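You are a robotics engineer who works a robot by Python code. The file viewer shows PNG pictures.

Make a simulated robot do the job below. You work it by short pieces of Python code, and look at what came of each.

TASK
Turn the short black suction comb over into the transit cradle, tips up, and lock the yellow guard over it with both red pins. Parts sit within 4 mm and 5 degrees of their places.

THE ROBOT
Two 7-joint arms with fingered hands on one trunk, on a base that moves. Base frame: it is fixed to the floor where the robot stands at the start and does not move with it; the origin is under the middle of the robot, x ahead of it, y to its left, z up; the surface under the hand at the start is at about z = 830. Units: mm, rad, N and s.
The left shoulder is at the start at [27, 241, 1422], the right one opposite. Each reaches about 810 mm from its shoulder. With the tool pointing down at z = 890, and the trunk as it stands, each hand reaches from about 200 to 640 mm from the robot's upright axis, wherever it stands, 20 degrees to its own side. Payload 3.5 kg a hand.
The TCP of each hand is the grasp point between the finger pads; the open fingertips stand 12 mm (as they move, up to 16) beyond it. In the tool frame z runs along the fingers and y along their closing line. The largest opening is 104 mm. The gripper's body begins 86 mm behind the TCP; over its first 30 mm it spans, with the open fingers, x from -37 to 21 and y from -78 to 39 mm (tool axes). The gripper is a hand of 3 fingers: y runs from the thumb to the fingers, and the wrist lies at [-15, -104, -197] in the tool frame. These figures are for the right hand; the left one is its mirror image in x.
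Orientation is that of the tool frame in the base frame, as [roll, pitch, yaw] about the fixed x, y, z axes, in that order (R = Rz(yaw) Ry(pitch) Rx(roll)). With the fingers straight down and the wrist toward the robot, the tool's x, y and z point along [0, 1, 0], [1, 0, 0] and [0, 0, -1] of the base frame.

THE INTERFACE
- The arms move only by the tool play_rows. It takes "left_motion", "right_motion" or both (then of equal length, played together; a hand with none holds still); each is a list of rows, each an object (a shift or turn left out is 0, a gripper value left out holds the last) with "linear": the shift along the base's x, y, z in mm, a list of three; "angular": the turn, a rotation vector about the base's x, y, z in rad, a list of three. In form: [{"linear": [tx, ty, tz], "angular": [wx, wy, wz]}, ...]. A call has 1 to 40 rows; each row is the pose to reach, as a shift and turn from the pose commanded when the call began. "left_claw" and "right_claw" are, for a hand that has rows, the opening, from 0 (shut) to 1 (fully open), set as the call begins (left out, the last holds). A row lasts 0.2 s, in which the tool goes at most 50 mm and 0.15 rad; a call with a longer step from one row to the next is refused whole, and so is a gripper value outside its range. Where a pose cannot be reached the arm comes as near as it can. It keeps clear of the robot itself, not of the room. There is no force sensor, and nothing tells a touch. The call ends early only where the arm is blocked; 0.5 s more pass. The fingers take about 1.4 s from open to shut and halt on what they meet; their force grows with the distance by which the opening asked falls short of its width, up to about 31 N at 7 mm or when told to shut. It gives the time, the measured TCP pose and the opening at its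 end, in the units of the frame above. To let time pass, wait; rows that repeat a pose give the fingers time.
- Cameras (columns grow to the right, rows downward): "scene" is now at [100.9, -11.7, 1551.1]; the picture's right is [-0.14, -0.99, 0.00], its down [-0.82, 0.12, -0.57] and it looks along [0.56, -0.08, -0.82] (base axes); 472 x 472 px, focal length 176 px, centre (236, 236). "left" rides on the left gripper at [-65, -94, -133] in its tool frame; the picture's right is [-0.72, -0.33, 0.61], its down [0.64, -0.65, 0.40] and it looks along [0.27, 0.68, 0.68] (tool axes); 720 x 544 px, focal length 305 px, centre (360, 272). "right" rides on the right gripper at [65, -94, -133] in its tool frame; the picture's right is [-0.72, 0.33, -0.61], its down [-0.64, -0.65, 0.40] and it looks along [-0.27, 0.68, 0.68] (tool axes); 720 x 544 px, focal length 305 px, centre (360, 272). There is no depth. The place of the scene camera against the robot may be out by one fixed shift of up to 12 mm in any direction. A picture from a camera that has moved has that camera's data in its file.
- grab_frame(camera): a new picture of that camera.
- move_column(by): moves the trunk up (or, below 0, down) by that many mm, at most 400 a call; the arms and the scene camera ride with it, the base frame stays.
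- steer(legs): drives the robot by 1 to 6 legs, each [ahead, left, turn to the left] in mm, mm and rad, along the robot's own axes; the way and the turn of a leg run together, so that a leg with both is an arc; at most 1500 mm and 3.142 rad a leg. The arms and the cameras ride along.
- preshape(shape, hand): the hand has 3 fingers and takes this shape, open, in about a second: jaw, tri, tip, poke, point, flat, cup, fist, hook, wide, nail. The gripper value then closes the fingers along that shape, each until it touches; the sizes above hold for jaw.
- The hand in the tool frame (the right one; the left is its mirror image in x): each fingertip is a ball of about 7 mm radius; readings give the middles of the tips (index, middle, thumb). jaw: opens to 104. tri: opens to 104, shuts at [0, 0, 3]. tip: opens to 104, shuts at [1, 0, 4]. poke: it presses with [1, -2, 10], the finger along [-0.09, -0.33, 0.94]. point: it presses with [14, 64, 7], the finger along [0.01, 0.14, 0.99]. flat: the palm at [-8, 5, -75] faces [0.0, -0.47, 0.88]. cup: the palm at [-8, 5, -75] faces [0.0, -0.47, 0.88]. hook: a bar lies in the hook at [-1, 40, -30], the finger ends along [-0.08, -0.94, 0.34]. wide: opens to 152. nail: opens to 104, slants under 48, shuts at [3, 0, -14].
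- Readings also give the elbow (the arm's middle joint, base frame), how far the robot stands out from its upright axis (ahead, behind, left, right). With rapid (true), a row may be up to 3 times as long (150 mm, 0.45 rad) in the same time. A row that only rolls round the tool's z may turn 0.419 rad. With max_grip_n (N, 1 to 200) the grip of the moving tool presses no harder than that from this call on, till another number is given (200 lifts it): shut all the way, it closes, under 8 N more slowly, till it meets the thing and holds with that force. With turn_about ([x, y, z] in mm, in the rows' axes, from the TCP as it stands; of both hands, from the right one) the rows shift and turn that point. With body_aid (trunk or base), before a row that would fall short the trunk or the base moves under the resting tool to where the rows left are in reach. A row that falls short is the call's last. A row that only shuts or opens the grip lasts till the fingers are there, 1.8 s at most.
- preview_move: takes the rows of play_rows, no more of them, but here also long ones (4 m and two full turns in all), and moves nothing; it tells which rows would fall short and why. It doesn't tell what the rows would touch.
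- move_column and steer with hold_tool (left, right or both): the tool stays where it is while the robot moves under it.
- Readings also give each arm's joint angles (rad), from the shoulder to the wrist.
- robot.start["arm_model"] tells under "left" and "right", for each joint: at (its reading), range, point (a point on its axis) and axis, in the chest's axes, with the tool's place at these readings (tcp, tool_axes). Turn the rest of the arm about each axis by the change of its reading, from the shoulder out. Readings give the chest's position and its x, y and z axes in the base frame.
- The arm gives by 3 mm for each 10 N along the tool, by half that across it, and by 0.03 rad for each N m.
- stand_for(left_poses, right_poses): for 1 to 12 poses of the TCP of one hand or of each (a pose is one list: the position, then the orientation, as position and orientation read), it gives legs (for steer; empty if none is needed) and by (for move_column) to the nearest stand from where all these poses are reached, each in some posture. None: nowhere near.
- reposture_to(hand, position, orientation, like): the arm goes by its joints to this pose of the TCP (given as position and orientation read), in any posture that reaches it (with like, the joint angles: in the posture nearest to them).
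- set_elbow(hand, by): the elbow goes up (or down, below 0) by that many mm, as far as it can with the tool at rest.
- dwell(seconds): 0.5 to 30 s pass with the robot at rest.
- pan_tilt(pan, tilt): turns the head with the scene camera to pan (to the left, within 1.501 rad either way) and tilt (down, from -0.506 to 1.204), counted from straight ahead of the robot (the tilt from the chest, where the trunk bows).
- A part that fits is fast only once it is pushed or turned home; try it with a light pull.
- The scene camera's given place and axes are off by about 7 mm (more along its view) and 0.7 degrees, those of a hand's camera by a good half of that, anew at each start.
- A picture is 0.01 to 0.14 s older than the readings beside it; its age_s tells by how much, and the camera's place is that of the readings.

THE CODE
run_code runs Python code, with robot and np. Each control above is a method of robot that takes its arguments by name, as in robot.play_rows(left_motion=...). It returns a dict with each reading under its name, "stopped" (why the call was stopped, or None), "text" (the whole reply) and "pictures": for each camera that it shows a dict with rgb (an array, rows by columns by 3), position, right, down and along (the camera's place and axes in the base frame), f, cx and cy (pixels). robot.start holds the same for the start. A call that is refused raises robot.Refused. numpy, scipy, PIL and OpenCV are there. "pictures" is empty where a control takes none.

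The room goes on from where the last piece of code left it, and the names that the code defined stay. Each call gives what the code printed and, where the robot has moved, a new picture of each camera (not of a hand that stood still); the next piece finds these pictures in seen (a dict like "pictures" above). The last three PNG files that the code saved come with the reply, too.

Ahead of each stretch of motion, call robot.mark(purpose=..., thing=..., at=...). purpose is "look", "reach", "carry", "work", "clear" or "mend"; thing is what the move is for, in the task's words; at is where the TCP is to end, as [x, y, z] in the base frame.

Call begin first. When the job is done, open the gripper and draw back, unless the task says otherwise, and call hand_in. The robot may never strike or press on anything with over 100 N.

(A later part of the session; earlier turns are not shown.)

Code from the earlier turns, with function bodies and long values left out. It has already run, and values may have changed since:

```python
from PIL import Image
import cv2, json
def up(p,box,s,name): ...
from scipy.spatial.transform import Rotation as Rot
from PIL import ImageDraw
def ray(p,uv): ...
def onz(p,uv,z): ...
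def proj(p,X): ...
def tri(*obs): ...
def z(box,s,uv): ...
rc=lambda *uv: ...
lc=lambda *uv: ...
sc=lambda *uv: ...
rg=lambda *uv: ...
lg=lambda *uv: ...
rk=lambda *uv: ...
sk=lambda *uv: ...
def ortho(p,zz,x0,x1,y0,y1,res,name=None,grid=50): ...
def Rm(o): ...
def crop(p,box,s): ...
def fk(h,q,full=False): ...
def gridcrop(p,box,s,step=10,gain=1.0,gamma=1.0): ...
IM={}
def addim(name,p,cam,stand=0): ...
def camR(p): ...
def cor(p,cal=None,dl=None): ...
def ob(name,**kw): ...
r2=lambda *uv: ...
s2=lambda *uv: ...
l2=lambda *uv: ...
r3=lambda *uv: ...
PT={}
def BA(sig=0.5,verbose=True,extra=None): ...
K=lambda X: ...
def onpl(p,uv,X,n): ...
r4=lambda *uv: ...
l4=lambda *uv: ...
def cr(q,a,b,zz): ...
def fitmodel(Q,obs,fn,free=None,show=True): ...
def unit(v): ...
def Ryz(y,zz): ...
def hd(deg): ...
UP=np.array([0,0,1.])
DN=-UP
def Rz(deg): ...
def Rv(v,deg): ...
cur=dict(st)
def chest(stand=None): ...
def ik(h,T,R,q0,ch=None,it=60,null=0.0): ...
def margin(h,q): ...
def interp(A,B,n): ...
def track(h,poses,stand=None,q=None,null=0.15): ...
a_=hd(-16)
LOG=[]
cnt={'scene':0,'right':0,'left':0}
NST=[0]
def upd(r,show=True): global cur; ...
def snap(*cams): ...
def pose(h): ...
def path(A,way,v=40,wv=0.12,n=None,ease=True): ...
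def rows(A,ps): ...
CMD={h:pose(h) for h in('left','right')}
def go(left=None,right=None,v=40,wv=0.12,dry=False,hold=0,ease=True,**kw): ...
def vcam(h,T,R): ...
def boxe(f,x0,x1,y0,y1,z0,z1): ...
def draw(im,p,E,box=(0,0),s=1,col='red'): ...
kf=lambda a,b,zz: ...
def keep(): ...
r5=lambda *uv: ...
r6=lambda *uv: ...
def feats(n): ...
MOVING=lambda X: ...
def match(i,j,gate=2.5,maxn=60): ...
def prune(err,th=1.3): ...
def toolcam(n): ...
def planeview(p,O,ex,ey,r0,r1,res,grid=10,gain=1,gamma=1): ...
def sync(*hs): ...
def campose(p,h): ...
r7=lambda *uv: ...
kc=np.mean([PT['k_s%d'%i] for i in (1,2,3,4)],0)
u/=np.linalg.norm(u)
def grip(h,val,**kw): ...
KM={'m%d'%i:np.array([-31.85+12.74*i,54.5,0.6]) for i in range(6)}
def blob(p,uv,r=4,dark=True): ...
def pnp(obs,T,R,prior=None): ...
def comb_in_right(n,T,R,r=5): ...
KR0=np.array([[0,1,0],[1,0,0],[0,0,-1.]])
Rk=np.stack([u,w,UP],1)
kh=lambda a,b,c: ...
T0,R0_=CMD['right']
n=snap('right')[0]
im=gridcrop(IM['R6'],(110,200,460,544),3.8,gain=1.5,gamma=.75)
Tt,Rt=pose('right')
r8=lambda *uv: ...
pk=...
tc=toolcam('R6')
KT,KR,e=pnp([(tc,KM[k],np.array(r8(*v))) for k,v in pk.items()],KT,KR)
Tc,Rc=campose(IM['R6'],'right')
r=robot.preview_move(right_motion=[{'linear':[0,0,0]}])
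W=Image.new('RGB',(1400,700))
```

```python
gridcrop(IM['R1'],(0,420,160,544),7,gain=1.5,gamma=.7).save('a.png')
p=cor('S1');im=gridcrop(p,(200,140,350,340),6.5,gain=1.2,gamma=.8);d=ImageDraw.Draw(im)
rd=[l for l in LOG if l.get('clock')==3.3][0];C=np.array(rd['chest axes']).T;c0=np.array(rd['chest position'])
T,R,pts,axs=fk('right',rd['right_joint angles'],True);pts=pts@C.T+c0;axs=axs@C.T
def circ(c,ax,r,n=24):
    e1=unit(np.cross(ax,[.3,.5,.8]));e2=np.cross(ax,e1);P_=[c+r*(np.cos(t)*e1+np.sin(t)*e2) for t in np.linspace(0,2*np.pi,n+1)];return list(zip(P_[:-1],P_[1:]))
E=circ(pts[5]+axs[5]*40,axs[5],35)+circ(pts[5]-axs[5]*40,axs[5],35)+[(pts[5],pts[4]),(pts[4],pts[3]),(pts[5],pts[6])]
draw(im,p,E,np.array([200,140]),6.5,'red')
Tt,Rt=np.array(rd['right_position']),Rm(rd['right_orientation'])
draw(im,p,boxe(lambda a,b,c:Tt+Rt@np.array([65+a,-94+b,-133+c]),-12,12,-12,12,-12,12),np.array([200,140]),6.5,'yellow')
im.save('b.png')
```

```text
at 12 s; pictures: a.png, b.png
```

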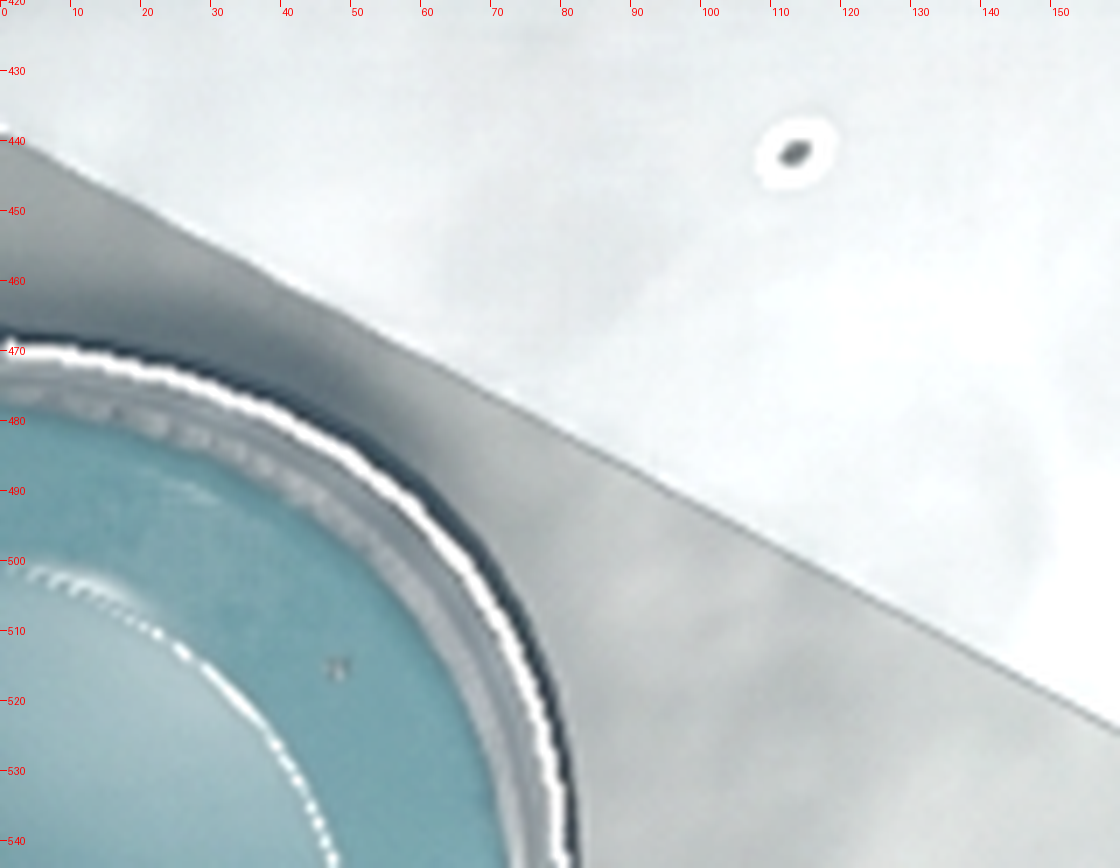

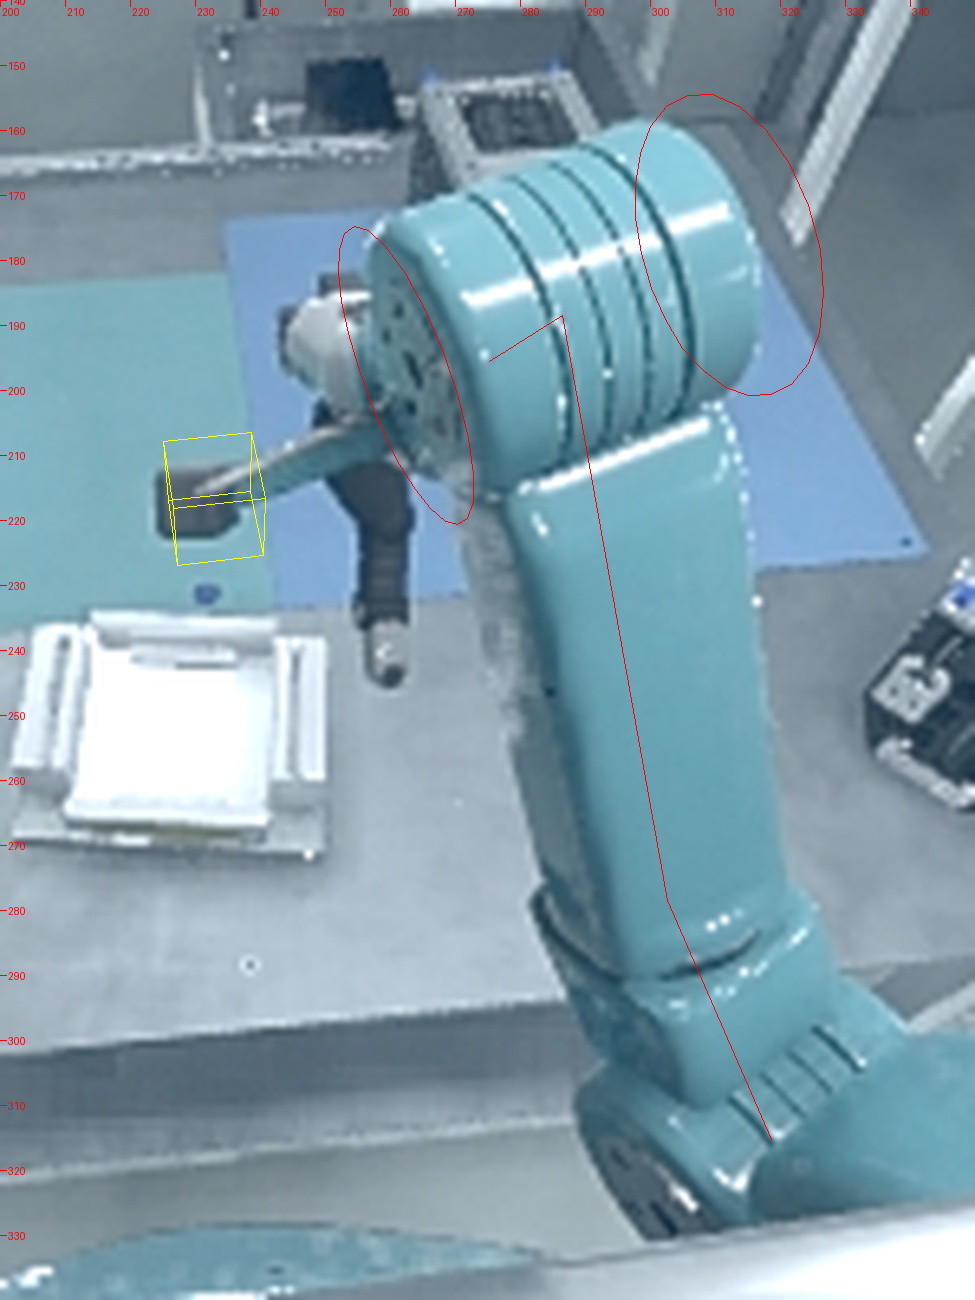

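```python
X,e=tri((cor('R0'),r2(80,397)),(cor('R1'),r6(65,440)),(cor('R2'),r5(95,1020)),(cor('S0'),s2(103,775)));print('tip corner',K(X),e)
for n,uvs in(('R1',[(0,438.8),(80,482.3),(160,524.3)]),('S2',[(84,314.5),(200,301.7),(380,285.5)]),('S0',[(106.5,276),(240,274.5),(387,272.5)])):
    print(n,[onz(cor(n),uv,831)[:2] for uv in uvs])
TH=-7.3
e_f=hd(TH);e_l=hd(TH+90)
ZT=831.
def rollpose(O,phi,g,Rg0):
    """comb standing at O (on table), rolled to the right by phi; g=(w,z) of TCP in the comb"""
    A=np.array([-33.,0]);B=np.array([-62.5,46.5]);pb=np.degrees(np.arctan2(46.5,29.5))
    def rot(p,a): a=np.radians(a);return np.array([p[0]*np.cos(a)-p[1]*np.sin(a),p[0]*np.sin(a)+p[1]*np.cos(a)])
    g=np.array(g,float)
    p=A+rot(g-A,phi) if phi<=pb else A+rot(B-A,pb)+rot(g-B,phi)
    return np.array(O)+p[0]*e_l+p[1]*UP,Rv(e_f,phi)@Rg0
O=np.array([432.,-290,ZT])
Rg0=Rv(e_f,-8)@Ryz(e_f,DN)
stand=(58,-400,TH,-110)
RP=[rollpose(O,ph,(0,166),Rg0) for ph in(0,30,60,90)]
Rg1=Rv(u,-8)@Ryz(u,DN)
q=track('right',[([472,-622,1020],Rg1),([472,-622,997],Rg1)]+RP+[(RP[-1][0]-60*e_l+20*UP,RP[-1][1])],stand)
tipsC=rollpose(O,90,(0,0),Rg0)[0];headC=rollpose(O,90,(-63.5,169),Rg0)[0];print(tipsC,headC)
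RL0=Rv(e_f,5)@Ryz(e_f,-e_l);print(RL0[:,2])
LP=[(headC+Rv(e_f,ph)@(tipsC-headC),Rv(e_f,ph)@RL0) for ph in(0,30,60,90)]
q=track('left',[(tipsC+60*e_l+40*UP,Rv(e_f,15)@RL0)]+LP+[([586,-250,1080],Ryz(a_,DN)),([586,-87,1080],Ryz(a_,DN)),([586,-87,1015],Ryz(a_,DN))],stand)
```

```text
tip corner [-59.3  35.4 829.8] [1.4, 0.6, 1.8, 0.2]
R1 [array([395.3, -15.8]), array([384.4, -98.5]), array([ 373.1, -192.5])]
S2 [array([459.5, 494.6]), array([407.6,  58.7]), array([ 305.7, -673.8])]
S0 [array([461.6, 501.7]), array([387.7, -67.8]), array([ 307.8, -696.3])]
right [ 472. -622. 1020.] q [0.43, -0.26, -0.33, 1.81, -0.86, -2.01, 0.74] err 0.0 margin 0.00 elbow [ 200.7 -575.8 1058.6] wrist [ 425.9 -527.5 1217.4]
right [ 472. -622.  997.] q [0.39, -0.24, -0.34, 1.78, -0.82, -1.96, 0.8] err 0.0 margin 0.01 elbow [ 191.3 -581.6 1051.8] wrist [ 425.9 -527.5 1194.4]
right [ 432. -290.  997.] q [0.67, -0.4, -1.19, 1.37, -0.21, -1.88, 1.09] err 31.5 margin 0.00 elbow [ 237.9 -525.4 1106.5] wrist [ 338.1 -275.3 1181.9]
right [ 420.9 -376.7  991.3] q [0.63, 0.2, -1.2, 2.05, 0.11, -1.55, 1.47] err 0.0 margin 0.05 elbow [ 227.1 -701.4 1072.4] wrist [ 306.2 -450.7 1168.4]
right [ 411.6 -449.   944.9] q [0.26, 0.64, -0.99, 2.04, 0.16, -0.6, 1.58] err 0.0 margin 0.39 elbow [ 108.2 -814.  1067.4] wrist [ 287.2 -599.2 1054.3]
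right [ 405.6 -495.9  893.5] q [0.22, 0.66, -1.09, 1.49, 0.37, 0.42, 1.65] err 0.0 margin 0.52 elbow [  94.6 -817.  1066.7] wrist [ 277.  -678.5  905.9]
right [ 398.  -555.4  913.5] q [0.26, 0.84, -1.14, 1.56, 0.45, 0.5, 1.68] err 0.0 margin 0.96 elbow [  89.2 -859.9 1101.9] wrist [ 269.4 -738.   925.9]
[ 426.7 -331.2  893.5] [ 405.2 -498.9  830. ]
[-0.1 -1.  -0.1]
left [ 434.3 -271.7  933.5] q [-0.25, 0.37, 0.09, 1.74, 1.66, -0.93, -0.1] err 0.0 margin 0.26 elbow [  79.7  -53.  1034.7] wrist [355.  -69.5 986.8]
left [ 426.7 -331.2  893.5] q [-0.15, 0.17, 0.04, 1.39, 1.9, -1.01, -0.41] err 0.0 margin 0.57 elbow [  95.6 -113.1 1015.6] wrist [ 348.3 -121.7  895.7]
left [ 419.8 -385.2  969.5] q [-0.17, 0.37, -0.27, 2.12, 0.8, -0.82, 0.63] err 0.0 margin 0.39 elbow [  98.1  -64.8 1028.6] wrist [ 337.8 -203.  1070.3]
left [ 409.  -469.6 1008.1] q [0.28, 0.17, -0.8, 2.21, 0.05, -1.55, 1.05] err 0.0 margin 0.26 elbow [ 211.3 -151.2 1027.6] wrist [ 317.7 -360.1 1180.5]
left [ 397.2 -561.8  999. ] q [0.75, -0.22, -1.27, 1.63, -0.0, -1.94, 1.22] err 0.0 margin 0.07 elbow [ 297.3 -286.4 1105.1] wrist [ 293.3 -550.7 1196.8]
left [ 586. -250. 1080.] q [1.11, 0.87, -1.07, 1.91, 0.86, -1.32, 0.8] err 0.0 margin 0.07 elbow [ 332.7   19.2 1226.3] wrist [ 489.8 -206.7 1277.2]
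left [ 586.  -87. 1080.] q [1.06, 1.28, -1.05, 1.83, 1.18, -1.01, 0.42] err 0.0 margin 0.59 elbow [ 248.6   98.  1268.9] wrist [ 489.7  -43.7 1277.3]
left [ 586.  -87. 1015.] q [0.93, 1.24, -1.09, 1.77, 1.07, -0.86, 0.45] err 0.0 margin 0.69 elbow [ 248.8   93.8 1248.9] wrist [ 489.8  -43.7 1212.3]
at 12 s; pictures: none, as the robot has not moved
```

```python
def score(h,poses,stand,q=None):
    ch=chest(stand);q=np.array(cur[h+'_joint angles']) if q is None else q
    t,r=fk(h,q);A=(ch[1]@t+ch[0],ch[1]@r);out=[]
    for B in poses:
        for T,R in interp(A,B,4): q,e,pts=ik(h,T,R,q,ch,it=12,null=0.25)
        q,e,pts=ik(h,T,R,q,ch,it=25,null=0.25)
        out.append(round(margin(h,q),2) if e<1 else -round(e));A=B
    return [float(x) for x in out]
O=np.array([430.,-280,ZT])
RP=[rollpose(O,ph,(0,166),Rg0) for ph in(0,45,90)]
tipsC=rollpose(O,90,(0,0),Rg0)[0];headC=rollpose(O,90,(-63.5,169),Rg0)[0]
LP=[(headC+Rv(e_f,ph)@(tipsC-headC),Rv(e_f,ph)@RL0) for ph in(0,45,90)]
for sy in(-260,-300,-340):
  for dz in(-40,-90):
    stand=(58+(sy+400)*0.128,sy,TH,dz)
    print(stand,score('right',[([472,-622,997],Rg1)]+RP,stand),score('left',LP+[([586,-87,1080],Ryz(a_,DN))],stand))
def pl(T,R): return [float(x) for x in T]+[float(x) for x in Rot.from_matrix(R).as_euler('xyz')]
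r=robot.stand_for(left_poses=[pl(*x) for x in LP+[([586,-87,1080],Ryz(a_,DN))]],right_poses=[pl(*x) for x in RP+[([472,-622,997],Rg1)]]);print(r['text'])
```

```text
(75.92, -260, -7.3, -40) [0.29, 0.28, 0.44, 0.9] [0.38, 0.47, -207.0, 0.58]
(75.92, -260, -7.3, -90) [0.2, 0.16, 0.29, 0.71] [0.46, 0.49, -189.0, 0.53]
(70.8, -300, -7.3, -40) [0.25, 0.22, 0.46, 0.97] [0.42, 0.53, -84.0, 0.6]
(70.8, -300, -7.3, -90) [0.16, 0.13, 0.31, 1.03] [0.5, 0.44, -73.0, 0.55]
(65.68, -340, -7.3, -40) [0.22, 0.15, 0.49, 1.0] [0.47, 0.5, 0.04, 0.64]
(65.68, -340, -7.3, -90) [0.13, 0.11, 0.35, 1.14] [0.53, 0.36, 0.05, 0.6]
legs: [[-75.0, -375.0, 0.0]]
by: -300.0
at 12 s; pictures: scene
```

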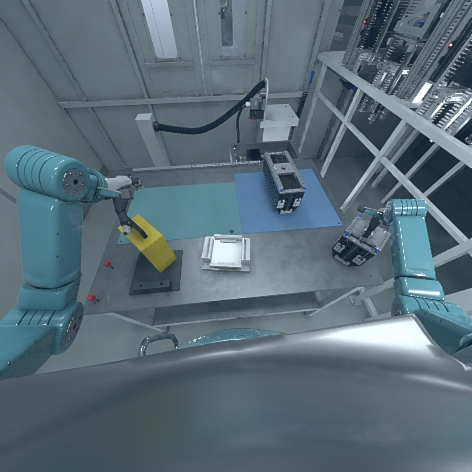

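```python
for sx in(-10,20):
 for sy in(-350,-390):
  for dz in(-60,-110,-160):
    stand=(sx,sy,TH,dz)
    print(stand,score('right',[([472,-622,997],Rg1)]+RP,stand),score('left',LP+[([586,-87,1080],Ryz(a_,DN)),([586,-87,1015],Ryz(a_,DN))],stand))
```

```text
(-10, -350, -7.3, -60) [0.22, 0.11, 0.69, 0.87] [0.47, 0.64, 0.1, 1.0, 1.09]
(-10, -350, -7.3, -110) [0.13, 0.12, 0.56, 1.06] [0.53, 0.52, 0.12, 0.96, 1.01]
(-10, -350, -7.3, -160) [0.06, 0.12, 0.46, 1.03] [0.58, 0.43, 0.13, 0.94, 0.97]
(-10, -390, -7.3, -60) [0.18, -28.0, 0.73, 0.83] [0.52, 0.59, 0.23, 1.03, 1.14]
(-10, -390, -7.3, -110) [0.09, -10.0, 0.6, 0.97] [0.56, 0.46, 0.25, 0.99, 1.06]
(-10, -390, -7.3, -160) [0.01, 0.0, 0.5, 1.0] [0.61, 0.37, 0.27, 0.96, 1.01]
(20, -350, -7.3, -60) [0.19, 0.12, 0.58, 0.97] [0.49, 0.55, 0.1, 0.84, 0.93]
(20, -350, -7.3, -110) [0.11, 0.12, 0.45, 1.12] [0.54, 0.43, 0.11, 0.81, 0.86]
(20, -350, -7.3, -160) [0.04, 0.06, 0.35, 0.93] [0.6, 0.33, 0.12, 0.8, 0.81]
(20, -390, -7.3, -60) [0.15, 0.0, 0.63, 0.89] [0.53, 0.49, 0.21, 0.89, 0.98]
(20, -390, -7.3, -110) [0.07, 0.01, 0.5, 1.01] [0.57, 0.36, 0.18, 0.85, 0.9]
(20, -390, -7.3, -160) [-1.0, 0.02, 0.39, 0.9] [0.62, 0.26, 0.25, 0.84, 0.86]
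at 12 s; pictures: none, as the robot has not moved
```

```python
robot.mark(purpose='mend',thing='short black suction comb',at=[472,-622,1020])
T0,R0_=CMD['right']
go(right=[(T0+[0,0,-8],R0_)],v=6)
Tm,_=pose('right');print(cur['right_fingertips'])
grip('right',0.86)
T0,R0_=CMD['right']
go(right=[(T0+[0,0,14],R0_),(T0+[0,0,30]-10*u,Rv(u,-8)@R0_)],v=16,right_claw=0.86)
```

```text
t 12.8 stopped None []
  left [584.7, 153.9, 1187.9] [-3.14, 0.0, 1.485] w 151.9 q [0.532, 0.335, -0.269, 2.105, 0.297, -1.868, 0.414]
  right [480.3, -632.4, 998.7] [-3.14, -0.003, 0.57] w 79.7 q [0.204, 0.48, 0.354, 1.415, 0.054, -1.206, 0.552]
  right off [ 1.4 -0.9  4.7] mrad [ 3.  -1.7 -2. ]
[[6.7, 39.1, 5.1], [-10.8, 39.8, 3.5], [-0.3, -48.8, 3.8]]
t 14.7 stopped None []
  left [584.0, 152.4, 1185.6] [-3.14, 0.0, 1.485] w 151.9 q [0.534, 0.335, -0.269, 2.105, 0.297, -1.869, 0.414]
  right [479.1, -631.1, 994.5] [3.14, -0.002, 0.571] w 136.6 q [0.195, 0.473, 0.353, 1.415, 0.045, -1.192, 0.557]
[[5.7, 71.9, -6.2], [-11.0, 73.1, -4.9], [-0.5, -74.1, -5.4]]
t 15.7 stopped None []
  left [583.9, 152.7, 1185.5] [-3.14, 0.0, 1.485] w 151.9 q [0.534, 0.335, -0.269, 2.105, 0.297, -1.869, 0.414]
  right [474.8, -622.3, 1025.0] [3.136, 0.137, 0.569] w 130.7 q [0.225, 0.487, 0.281, 1.511, -0.059, -1.374, 0.562]
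  right off [1.3 0.8 1. ] mrad [-3.2 -5.2 -2.2]
at 16 s; pictures: scene, right
```

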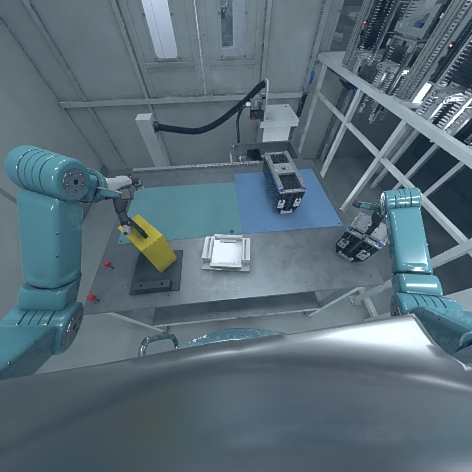

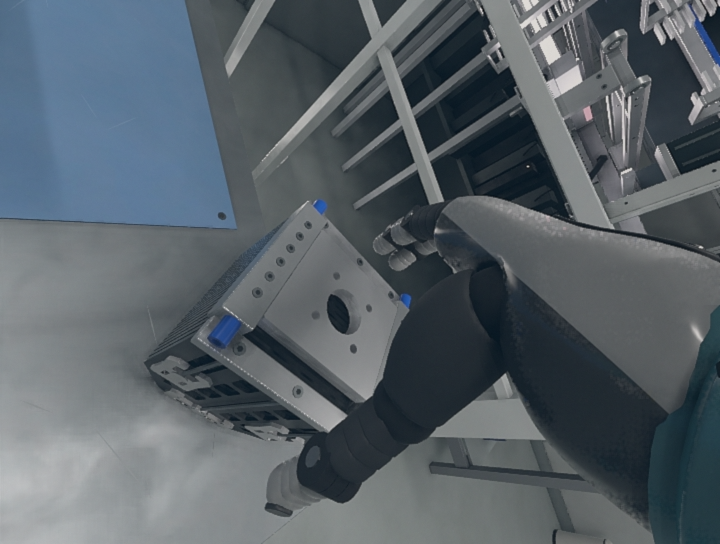

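```python
print(keep())
def relleg(x,y,th):
    x0,y0,h0=cur['robot x, y, heading'];d=Rz(-np.degrees(h0))@np.array([x-x0,y-y0,0]);dt=np.radians(th)-h0
    if abs(dt)>1e-4:
        M=np.array([[np.sin(dt),np.cos(dt)-1],[1-np.cos(dt),np.sin(dt)]])/dt;d[:2]=np.linalg.solve(M,d[:2])
    return [float(d[0]),float(d[1]),float(dt)]
robot.mark(purpose='reach',thing='short black suction comb',at=[472,-622,997])
leg=relleg(20,-350,TH);print(leg)
NST[0]=2
r=robot.steer(legs=[leg],hold_tool='right');upd(r);print(cur['robot x, y, heading'])
if not r.get('stopped'):
    r=robot.move_column(by=-70,hold_tool='right');upd(r);print(r['text'])
```

```text
['S6', 'R7', 'L6']
[-47.596443246239964, -339.40464037927376, -0.03940903539558607]
t 22.9 stopped None []
  left [507.5, -192.3, 1185.5] [-3.14, 0.0, 1.45] w 151.9 q [0.534, 0.335, -0.269, 2.105, 0.297, -1.869, 0.414]
  right [475.0, -616.7, 1024.0] [3.141, 0.141, 0.579] w 130.7 q [0.419, -0.089, -0.291, 1.497, -0.616, -1.716, 0.976]
[16.6, -350.1, -0.119]
t 24.6 stopped None []
  left [506.8, -192.0, 1115.1] [-3.14, 0.0, 1.45] w 151.9 q [0.534, 0.328, -0.257, 2.138, 0.288, -1.887, 0.407]
  right [475.0, -615.2, 1024.8] [3.139, 0.141, 0.579] w 130.7 q [0.499, -0.094, -0.298, 1.674, -0.637, -1.913, 0.845]
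clock: 24.6
left_position: [506.8, -192.0, 1115.1]
left_orientation: [-3.14, 0.0, 1.45]
left_grip_width: 151.9
left_shape: wide
left_fingertips: [[-5.7, 81.3, -14.1], [11.0, 82.2, -12.7], [0.3, -82.9, -15.3]]
left_joint angles: [0.534, 0.328, -0.257, 2.138, 0.288, -1.887, 0.407]
left_elbow: [251.0, -45.7, 1115.8]
right_position: [475.0, -615.2, 1024.8]
right_orientation: [3.139, 0.141, 0.579]
right_grip_width: 130.7
right_shape: wide
right_fingertips: [[5.7, 71.9, -6.2], [-11.5, 74.0, -3.8], [0.2, -71.2, -5.5]]
right_joint angles: [0.499, -0.094, -0.298, 1.674, -0.637, -1.913, 0.845]
right_elbow: [186.0, -571.5, 1095.7]
trunk travel left (down, up): [-447.0, 307.0]
robot x, y, heading: [16.5, -350.0, -0.119]
stands out: [563.0, 240.0, 395.0, 298.0]
chest position: [33.0, -350.3, 1353.7]
chest axes: [[0.9919, -0.1206, -0.0398], [0.1207, 0.9927, 0.0], [0.0395, -0.0048, 0.9992]]
head pan, tilt: [-0.141, 0.967]
at 25 s; pictures: scene, right, left
```

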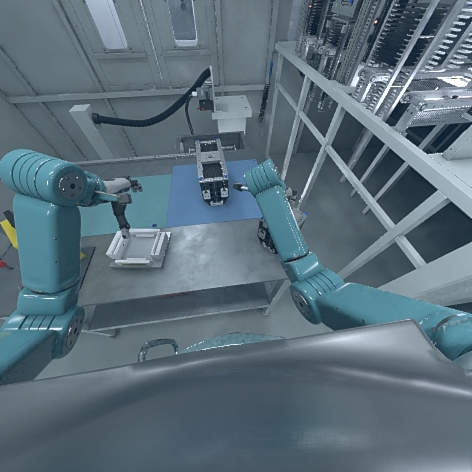

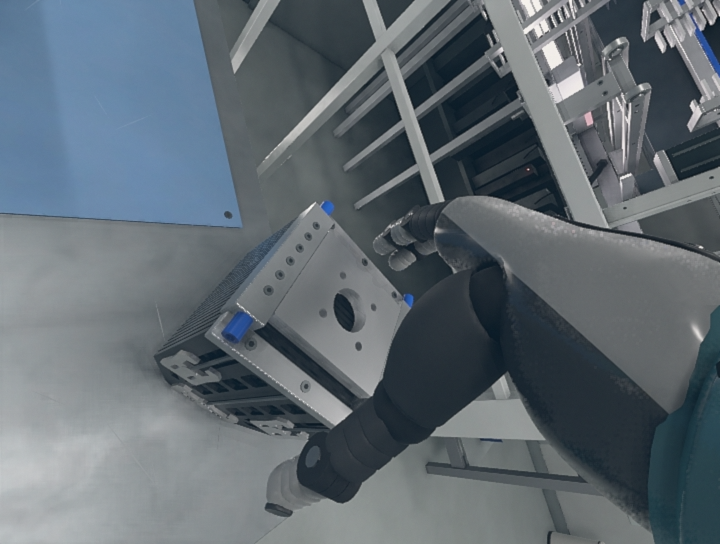

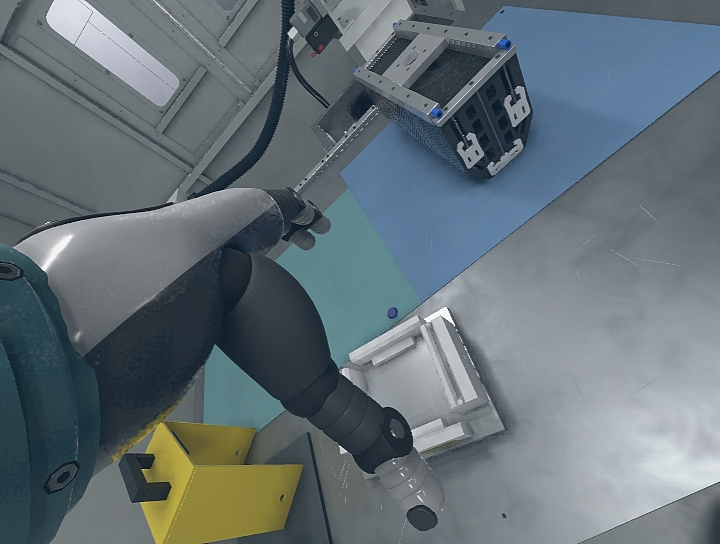

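```python
print(keep())
KM.update(s3=np.array([17.7,-17.7,0]),s4=np.array([-17.7,-17.7,0]))
def findcomb(n,T,R,keys,span=14):
    tc=toolcam(n);g=cv2.cvtColor(IM[n]['rgb'],cv2.COLOR_RGB2GRAY).astype(np.float32);s=cv2.GaussianBlur(g,(0,0),1.5)-cv2.GaussianBlur(g,(0,0),4.5)
    M=np.array([KM[k] for k in keys]);best=None
    for yaw in np.arange(-5,5.1,1):
      R2=R@Rz(yaw)
      for du in np.arange(-span,span+.1,1):
        for dw in np.arange(-span,span+.1,1):
          for dz in(-3,0,3):
            T2=T+R@np.array([du,dw,dz]);uv=proj(tc,T2+M@R2.T).astype(int).clip(0,[719,543]);v=s[uv[:,1],uv[:,0]].clip(-12,12).sum()
            if best is None or v<best[0]: best=(v,T2,R2)
    _,T,R=best
    for rr in(3,2):
        obs=[(tc,X,blob(IM[n],proj(tc,T+R@X),rr)) for X in M];T,R,e=pnp(obs,T,R)
    print(n,'err',e);return T,R
keys=['m%d'%i for i in range(6)]+['e1','e2','e5','s1','s2','s3','s4']
for n in('R7','R8'):
    Tc,Rc=campose(IM[n],'right')
    KT,KR=findcomb(n,Rc.T@(np.array([473,-624,1000])-Tc),Rc.T@Rk,keys)
    Rw=Rc@KR;print('world',Tc+Rc@KT,np.degrees(Rot.from_matrix(Rw).as_euler('xyz')))
Tt,Rt=pose('right');print(Tt+Rt@KT)
```

```text
['S7', 'R8', 'L7']
R7 err [12.3  1.8  1.5  3.4  1.9  3.2  0.2  3.6  0.3  2.1  1.9  0.8  2.1]
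world [ 482.  -618.7 1003.2] [  0.1   0.8 -56.8]
R8 err [1.1 3.2 1.7 1.8 1.5 0.6 0.7 1.3 0.6 3.8 2.4 0.5 1.4]
world [ 482.4 -616.9 1002.1] [ -3.9  -1.5 -56.6]
[ 482.1 -616.6 1001.9]
at 25 s; pictures: none, as the robot has not moved
```

```python
im=gridcrop(IM['R8'],(200,190,430,440),5.5,gain=1.4,gamma=.8);d=ImageDraw.Draw(im);tc=toolcam('R8')
for k in keys:
    a,b=(proj(tc,KT+KR@KM[k])-[200,190])*5.5;d.ellipse([a-3,b-3,a+3,b+3],outline='red')
im.save('a.png')
```

```text
at 25 s; pictures: a.png
```

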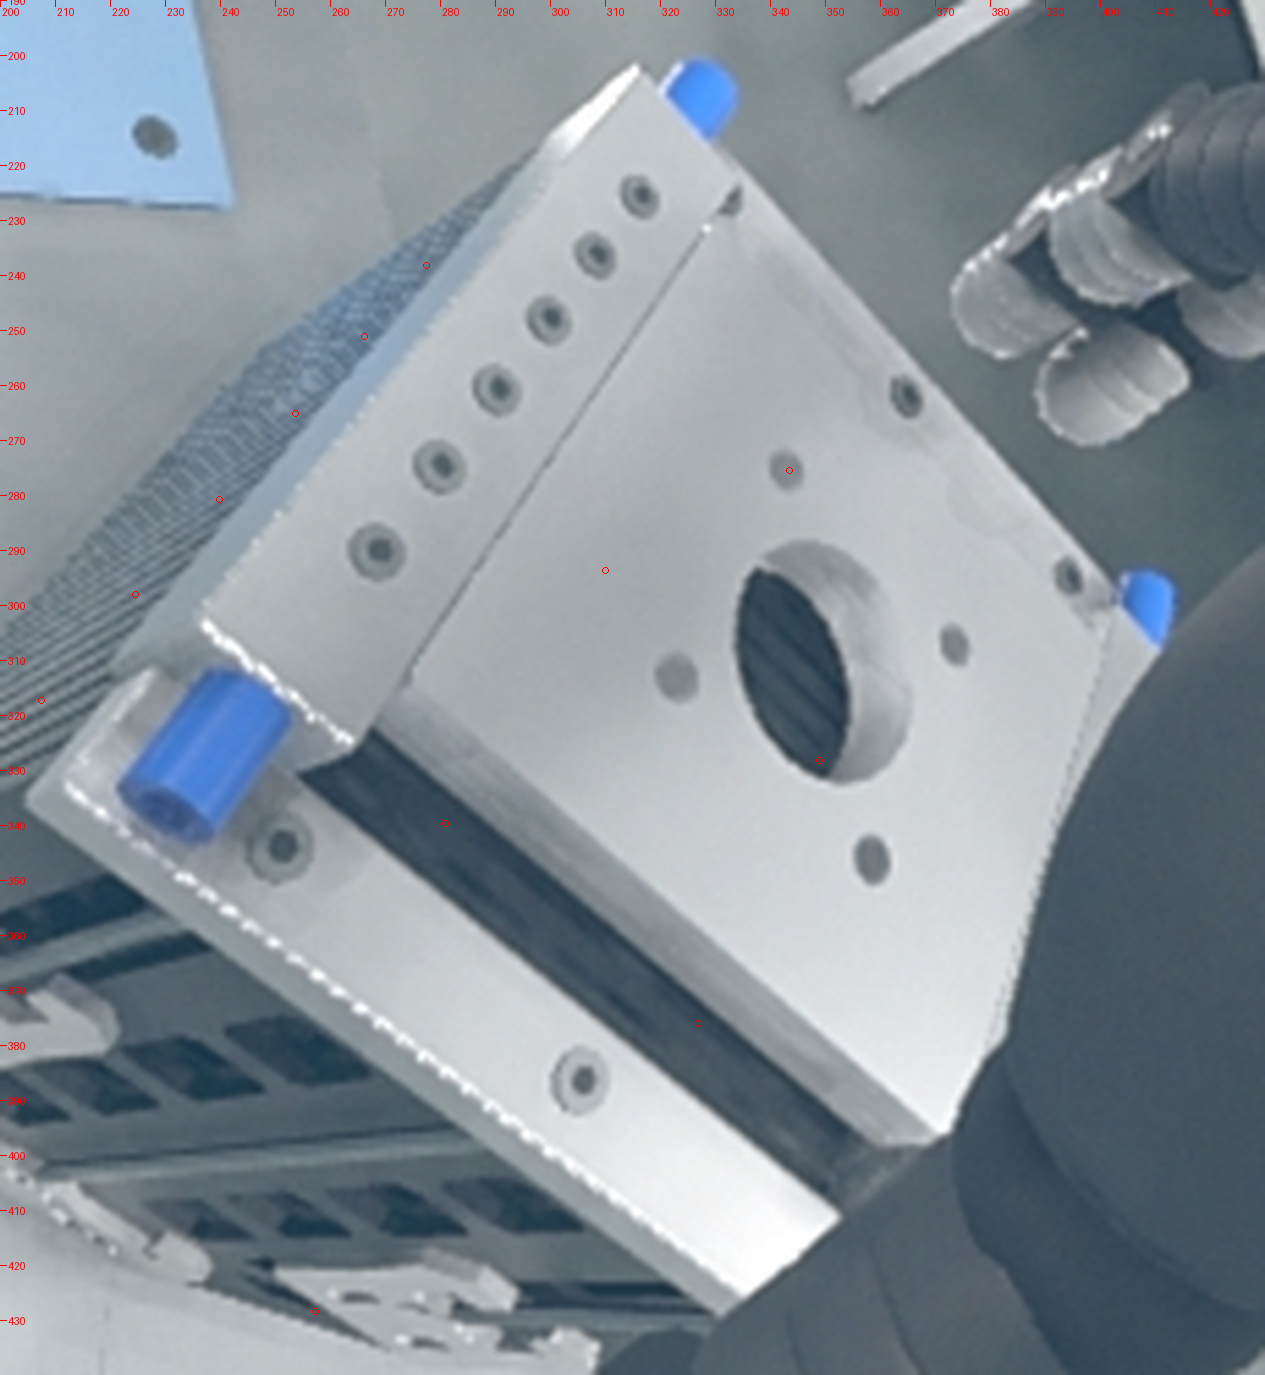

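```python
r9=lambda *uv:z((200,190),5.5,uv);KM['e6']=np.array([57,-42,-10.])
pk=dict(m0=(378,551),m1=(440,466),m2=(497,390),m3=(549,320),m4=(596,256),m5=(640,196),e1=(280,847),e2=(581,1080),e5=(906,396),e6=(1069,576),s1=(677,677),s2=(786,470),s3=(954,645),s4=(872,860))
tc=toolcam('R8')
KT,KR,e=pnp([(tc,KM[k],np.array(r9(*v))) for k,v in pk.items()],KT,KR);print(e)
Tc,Rc=campose(IM['R8'],'right');print('tool',KT,'world',Tc+Rc@KT,np.degrees(Rot.from_matrix(Rc@KR).as_euler('xyz')),Tt+Rt@KT)
print(onz(cor('R8'),r9(155,137),831.1),PT['bmat_dot'])
Tc7,Rc7=campose(IM['R7'],'right')
K7,R7_=findcomb('R7',Rc7.T@(Tc+Rc@KT-Tc7),Rc7.T@Rc@KR,keys,4);print(Tc7+Rc7@K7)
```

```text
[0.  0.1 0.1 0.1 0.1 0.2 0.2 0.2 0.3 0.  0.1 0.1 0.1 0.2]
tool [-5.6 36.9 25.1] world [ 488.  -651.4 1001. ] [  0.1  -0.  -56. ] [ 487.7 -651.1 1000.9]
[ 637.7 -690.   831.1] [ 638.7 -689.7  831.1]
R7 err [0.2 0.1 0.1 0.1 0.2 0.3 0.3 0.4 0.3 0.8 0.1 0.2 0.2]
[ 487.7 -651.  1002.5]
at 25 s; pictures: none, as the robot has not moved
```

```python
kc2=np.array([487.8,-651.2,1001.]);u2=hd(-56);w2=hd(34)
sync()
Rg1=Rv(u2,-5)@Ryz(u2,DN)
Tg=np.array([kc2[0],kc2[1],997.5])+1.3*w2
LW=([468,-70,1050],Rv(e_f,-50)@Ryz(e_f,DN));print(LW[1][:,2])
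robot.mark(purpose='reach',thing='short black suction comb',at=[float(x) for x in Tg])
way=[(Tg+[0,0,24],Rg1),(Tg+[0,0,14],Rg1)]
r=go(right=way,left=[LW],dry=True)
if 'every row' in r['text']:
    go(right=way,left=[LW],right_claw=0.615)
    print(cur['right_fingertips'])
    n=snap('right')[0]
    Tc,Rc=campose(IM[n],'right')
    KT,KR=findcomb(n,Rc.T@(kc2-Tc),Rc.T@Rz(-56),['m%d'%i for i in range(6)]+['e1','e2','s1','s2'],4);print(KT,Tc+Rc@KT)
    for f in cur['right_fingertips']: print('tip in comb frame',KR.T@(np.array(f)-KT))
```

```text
[-0.1 -0.8 -0.6]
9 rows: every row is in reach
left fingertips at the last pose, as now bent (base frame): [[551.0, -73.0, 1065.0], [553.0, -63.0, 1051.0], [388.0, -48.0, 1061.0]]
right fingertips at the last pose, as now bent (base frame): [[535.0, -708.0, 1016.0], [521.0, -718.0, 1016.0], [449.0, -592.0, 1017.0]]
t 26.9 stopped None []
  left [468.4, -70.2, 1051.4] [3.138, 0.873, 1.442] w 151.9 q [0.133, 0.333, 0.586, 1.747, 1.232, -1.595, 0.023]
  right [489.1, -651.3, 1011.3] [-3.14, 0.091, 0.596] w 93.5 q [0.497, 0.007, -0.258, 1.665, -0.503, -1.822, 0.869]
  left off [ 0.4 -0.2  1.4] mrad [-0.6 -2.2  1.4]
  right off [ 0.2 -0.8 -0.2] mrad [-0.8  4.   2.4]
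[[5.9, 53.6, 3.4], [-11.0, 53.9, 4.4], [-0.5, -54.8, 3.7]]
['R9']
R9 err [0.5 0.2 0.  0.1 0.1 0.2 0.6 0.1 0.8 0.8]
[ 0.3  0.1 10.4] [ 489.4 -650.6 1000.4]
tip in comb frame [53.4  6.4  6.6]
tip in comb frame [ 53.7 -10.6   7.4]
tip in comb frame [-55.   -0.1   6.6]
at 27 s; pictures: scene, right, left
```

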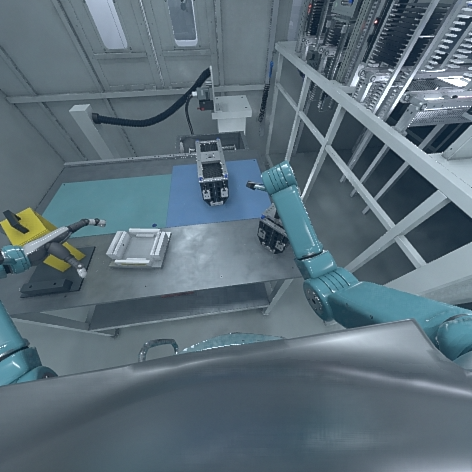

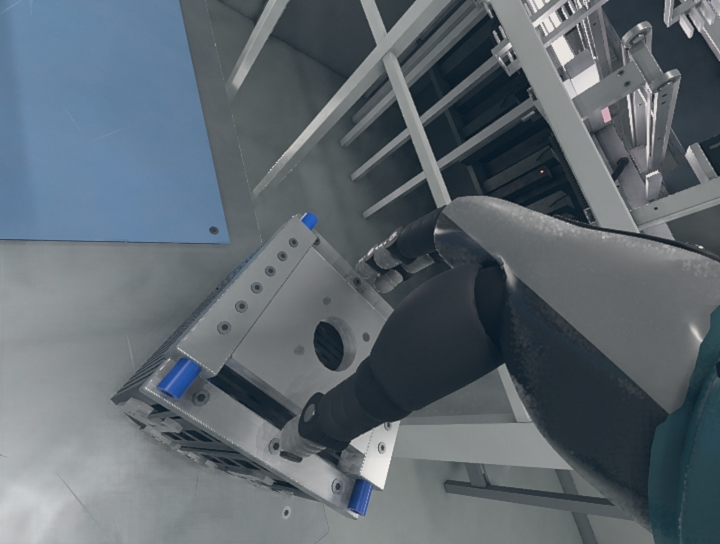

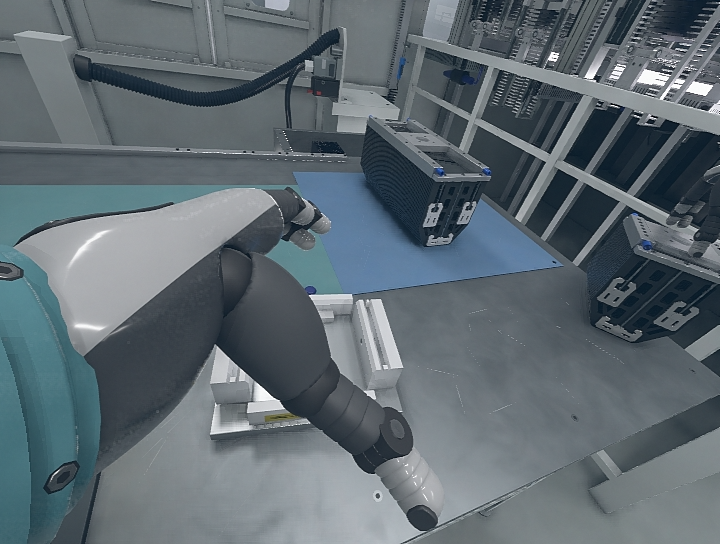

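```python
keep();sync('right')
T0,R0_=CMD['right']
go(right=[(T0+[0,0,-15],R0_)],v=8,right_claw=0.575)
print(cur['right_fingertips'])
grip('right',0.0)
def chk(keys=['m%d'%i for i in range(6)]+['e1','e2','s1','s2'],span=5):
    global KT,KR
    n=snap('right')[0];Tc,Rc=campose(IM[n],'right')
    KT,KR=findcomb(n,KT,KR,keys,span);print('tool',KT,'world',Tc+Rc@KT,np.degrees(Rot.from_matrix(Rc@KR).as_euler('xyz')))
    for f in cur['right_fingertips']: print('tip in comb frame',KR.T@(np.array(f)-KT))
KT=KT+[0,0,-13];chk()
```

```text
t 28.2 stopped None []
  left [468.0, -70.0, 1051.6] [3.138, 0.873, 1.44] w 151.9 q [0.133, 0.333, 0.585, 1.751, 1.23, -1.597, 0.024]
  right [490.1, -651.5, 1000.5] [3.133, 0.087, 0.597] w 84.4 q [0.48, 0.005, -0.262, 1.639, -0.51, -1.78, 0.894]
  right off [ 1.  -0.2  4.2] mrad [-6.1 -9.   1.9]
[[6.2, 53.6, 3.5], [-10.9, 49.4, 2.9], [0.1, -52.6, 1.5]]
t 28.9 stopped None []
  left [468.0, -70.1, 1051.7] [3.138, 0.873, 1.44] w 151.9 q [0.133, 0.333, 0.585, 1.751, 1.23, -1.597, 0.024]
  right [490.0, -652.0, 1000.4] [3.134, 0.083, 0.598] w 78.2 q [0.482, 0.005, -0.26, 1.639, -0.506, -1.782, 0.894]
[[6.1, 47.3, 3.6], [-11.1, 44.8, 3.5], [-1.3, -49.0, 2.7]]
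['R11']
R11 err [0.3 0.2 0.1 0.2 0.2 0.4 0.6 0.4 1.6 0.4]
tool [-2.4 -0.8 -1.2] world [ 488.4 -651.6 1001. ] [  1.1   0.4 -55.9]
tip in comb frame [48.2  8.1 -4.9]
tip in comb frame [45.7 -9.  -3.1]
tip in comb frame [-48.1   0.7  -4.7]
at 29 s; pictures: scene, right
```

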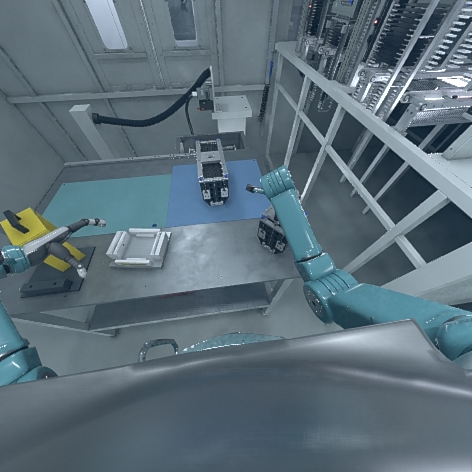

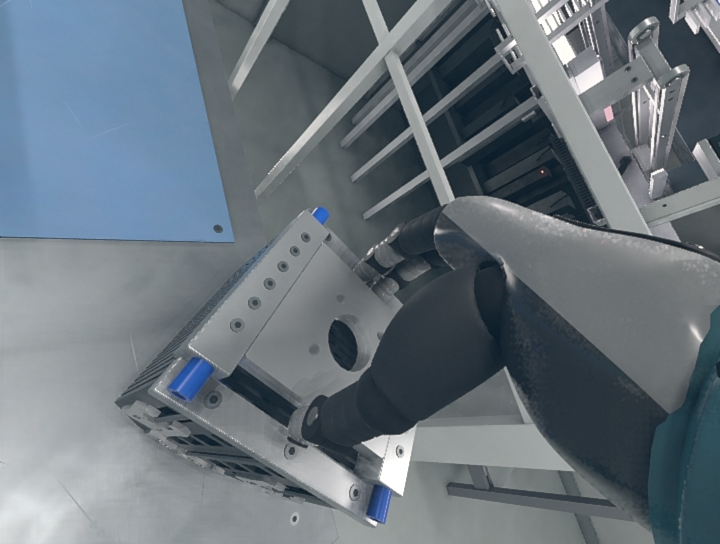

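```python
def tipsnow(h):
    r=robot.preview_move(**{h+'_motion':[{'linear':[0,0,0]}]});return np.array(r[h+' fingertips at the last pose, as now bent (base frame)'])
tp=tipsnow('right');print(tp,np.linalg.norm(tp[:2]-tp[2],axis=1))
print(keep())
n='R%d'%cnt['right']
W=Image.new('RGB',(1500,800));W.paste(gridcrop(IM[n],(330,215,440,315),7,gain=1.5,gamma=.75),(0,0));W.paste(gridcrop(IM[n],(260,375,360,475),7,gain=1.5,gamma=.75),(780,0));W.save('a.png')
gridcrop(IM['L%d'%cnt['left']],(600,160,720,300),8,gain=1.5,gamma=.75).save('b.png')
```

```text
[[ 520. -688.  992.]
 [ 504. -695.  993.]
 [ 460. -612.  993.]] [96.8 93.9]
['S9', 'R12', 'L9']
at 29 s; pictures: scene, a.png, b.png
```

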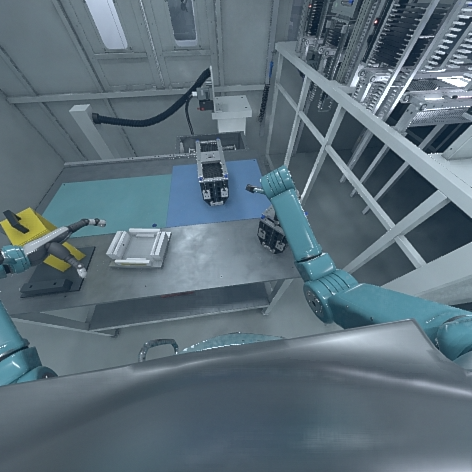

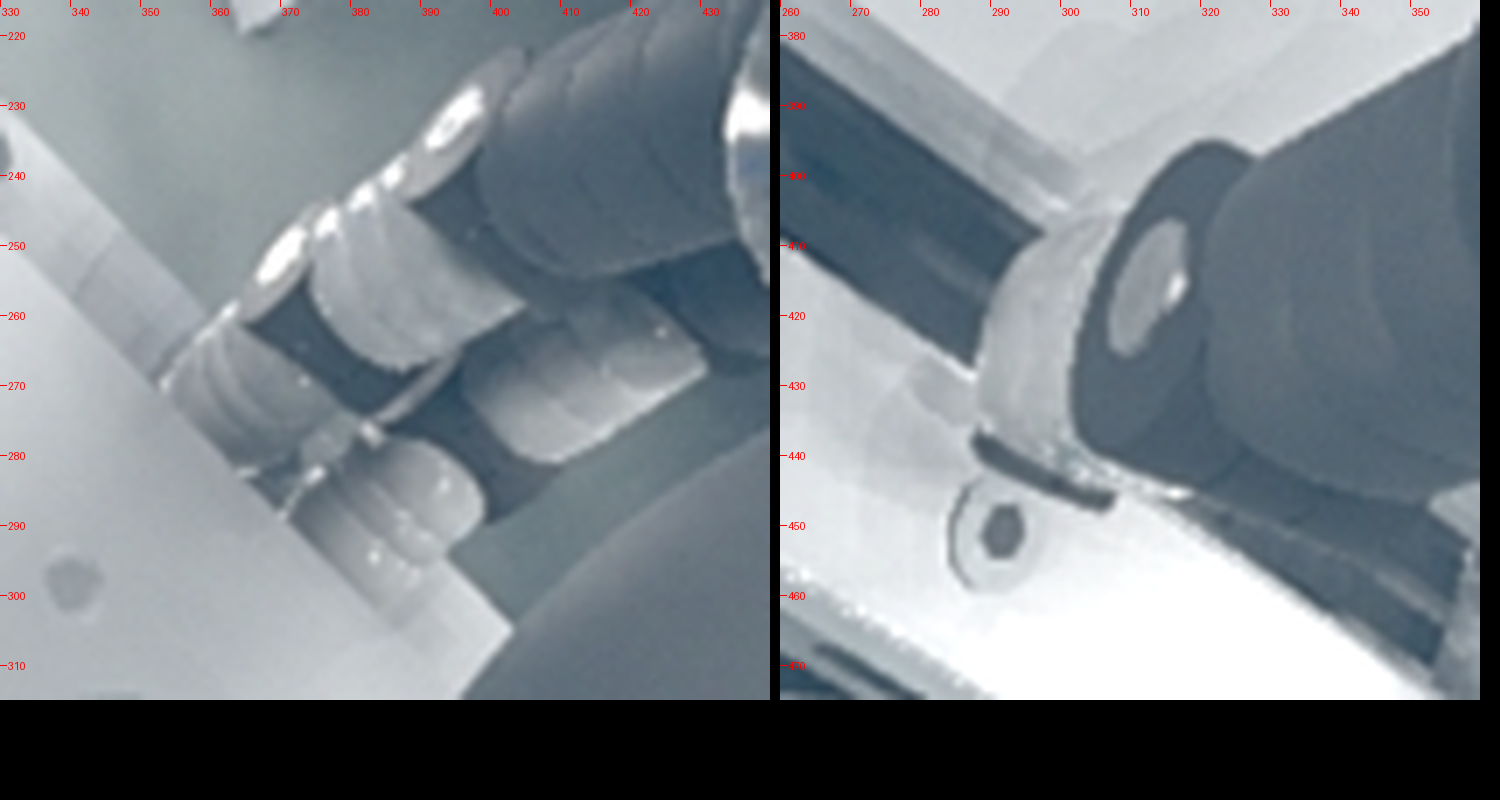

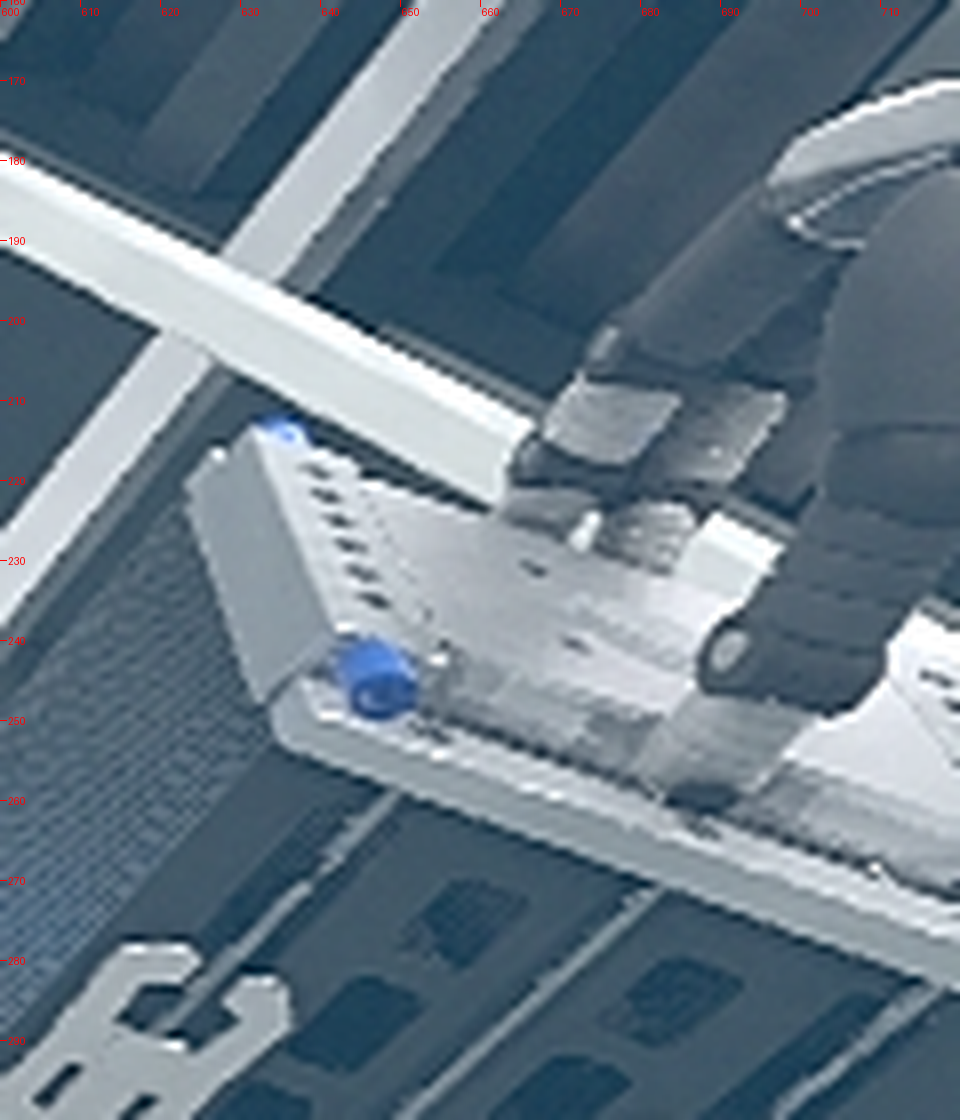

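```python
robot.mark(purpose='carry',thing='short black suction comb',at=[430,-280,1000])
T0,R0_=CMD['right']
go(right=[(T0+[0,0,17],R0_)],v=5,right_claw=0.0)
print(cur['right_fingertips'])
chk(span=4)
```

```text
t 30.4 stopped None []
  left [468.7, -70.4, 1051.6] [3.141, 0.871, 1.444] w 151.9 q [0.133, 0.333, 0.585, 1.751, 1.23, -1.597, 0.024]
  right [488.4, -651.0, 1012.9] [-3.138, 0.089, 0.596] w 25.4 q [0.501, 0.002, -0.257, 1.665, -0.506, -1.826, 0.866]
  right off [-0.7  0.3 -0.4] mrad [ 2.8 -0.5 -0.2]
[[5.0, 8.1, -0.2], [-10.7, 15.0, -0.4], [1.9, -0.9, -4.4]]
['R13']
R13 err [5.3 1.7 1.1 2.6 4.1 3.2 1.1 0.8 5.5 4.8]
tool [ 0.3  4.  -0.7] world [ 493.1 -653.4 1014.6] [ -1.1  -0.7 -57.2]
tip in comb frame [ 3.9  4.7 -0.9]
tip in comb frame [ 11.2 -10.7   0.4]
tip in comb frame [-4.9  1.7  3.7]
at 30 s; pictures: scene, right
```

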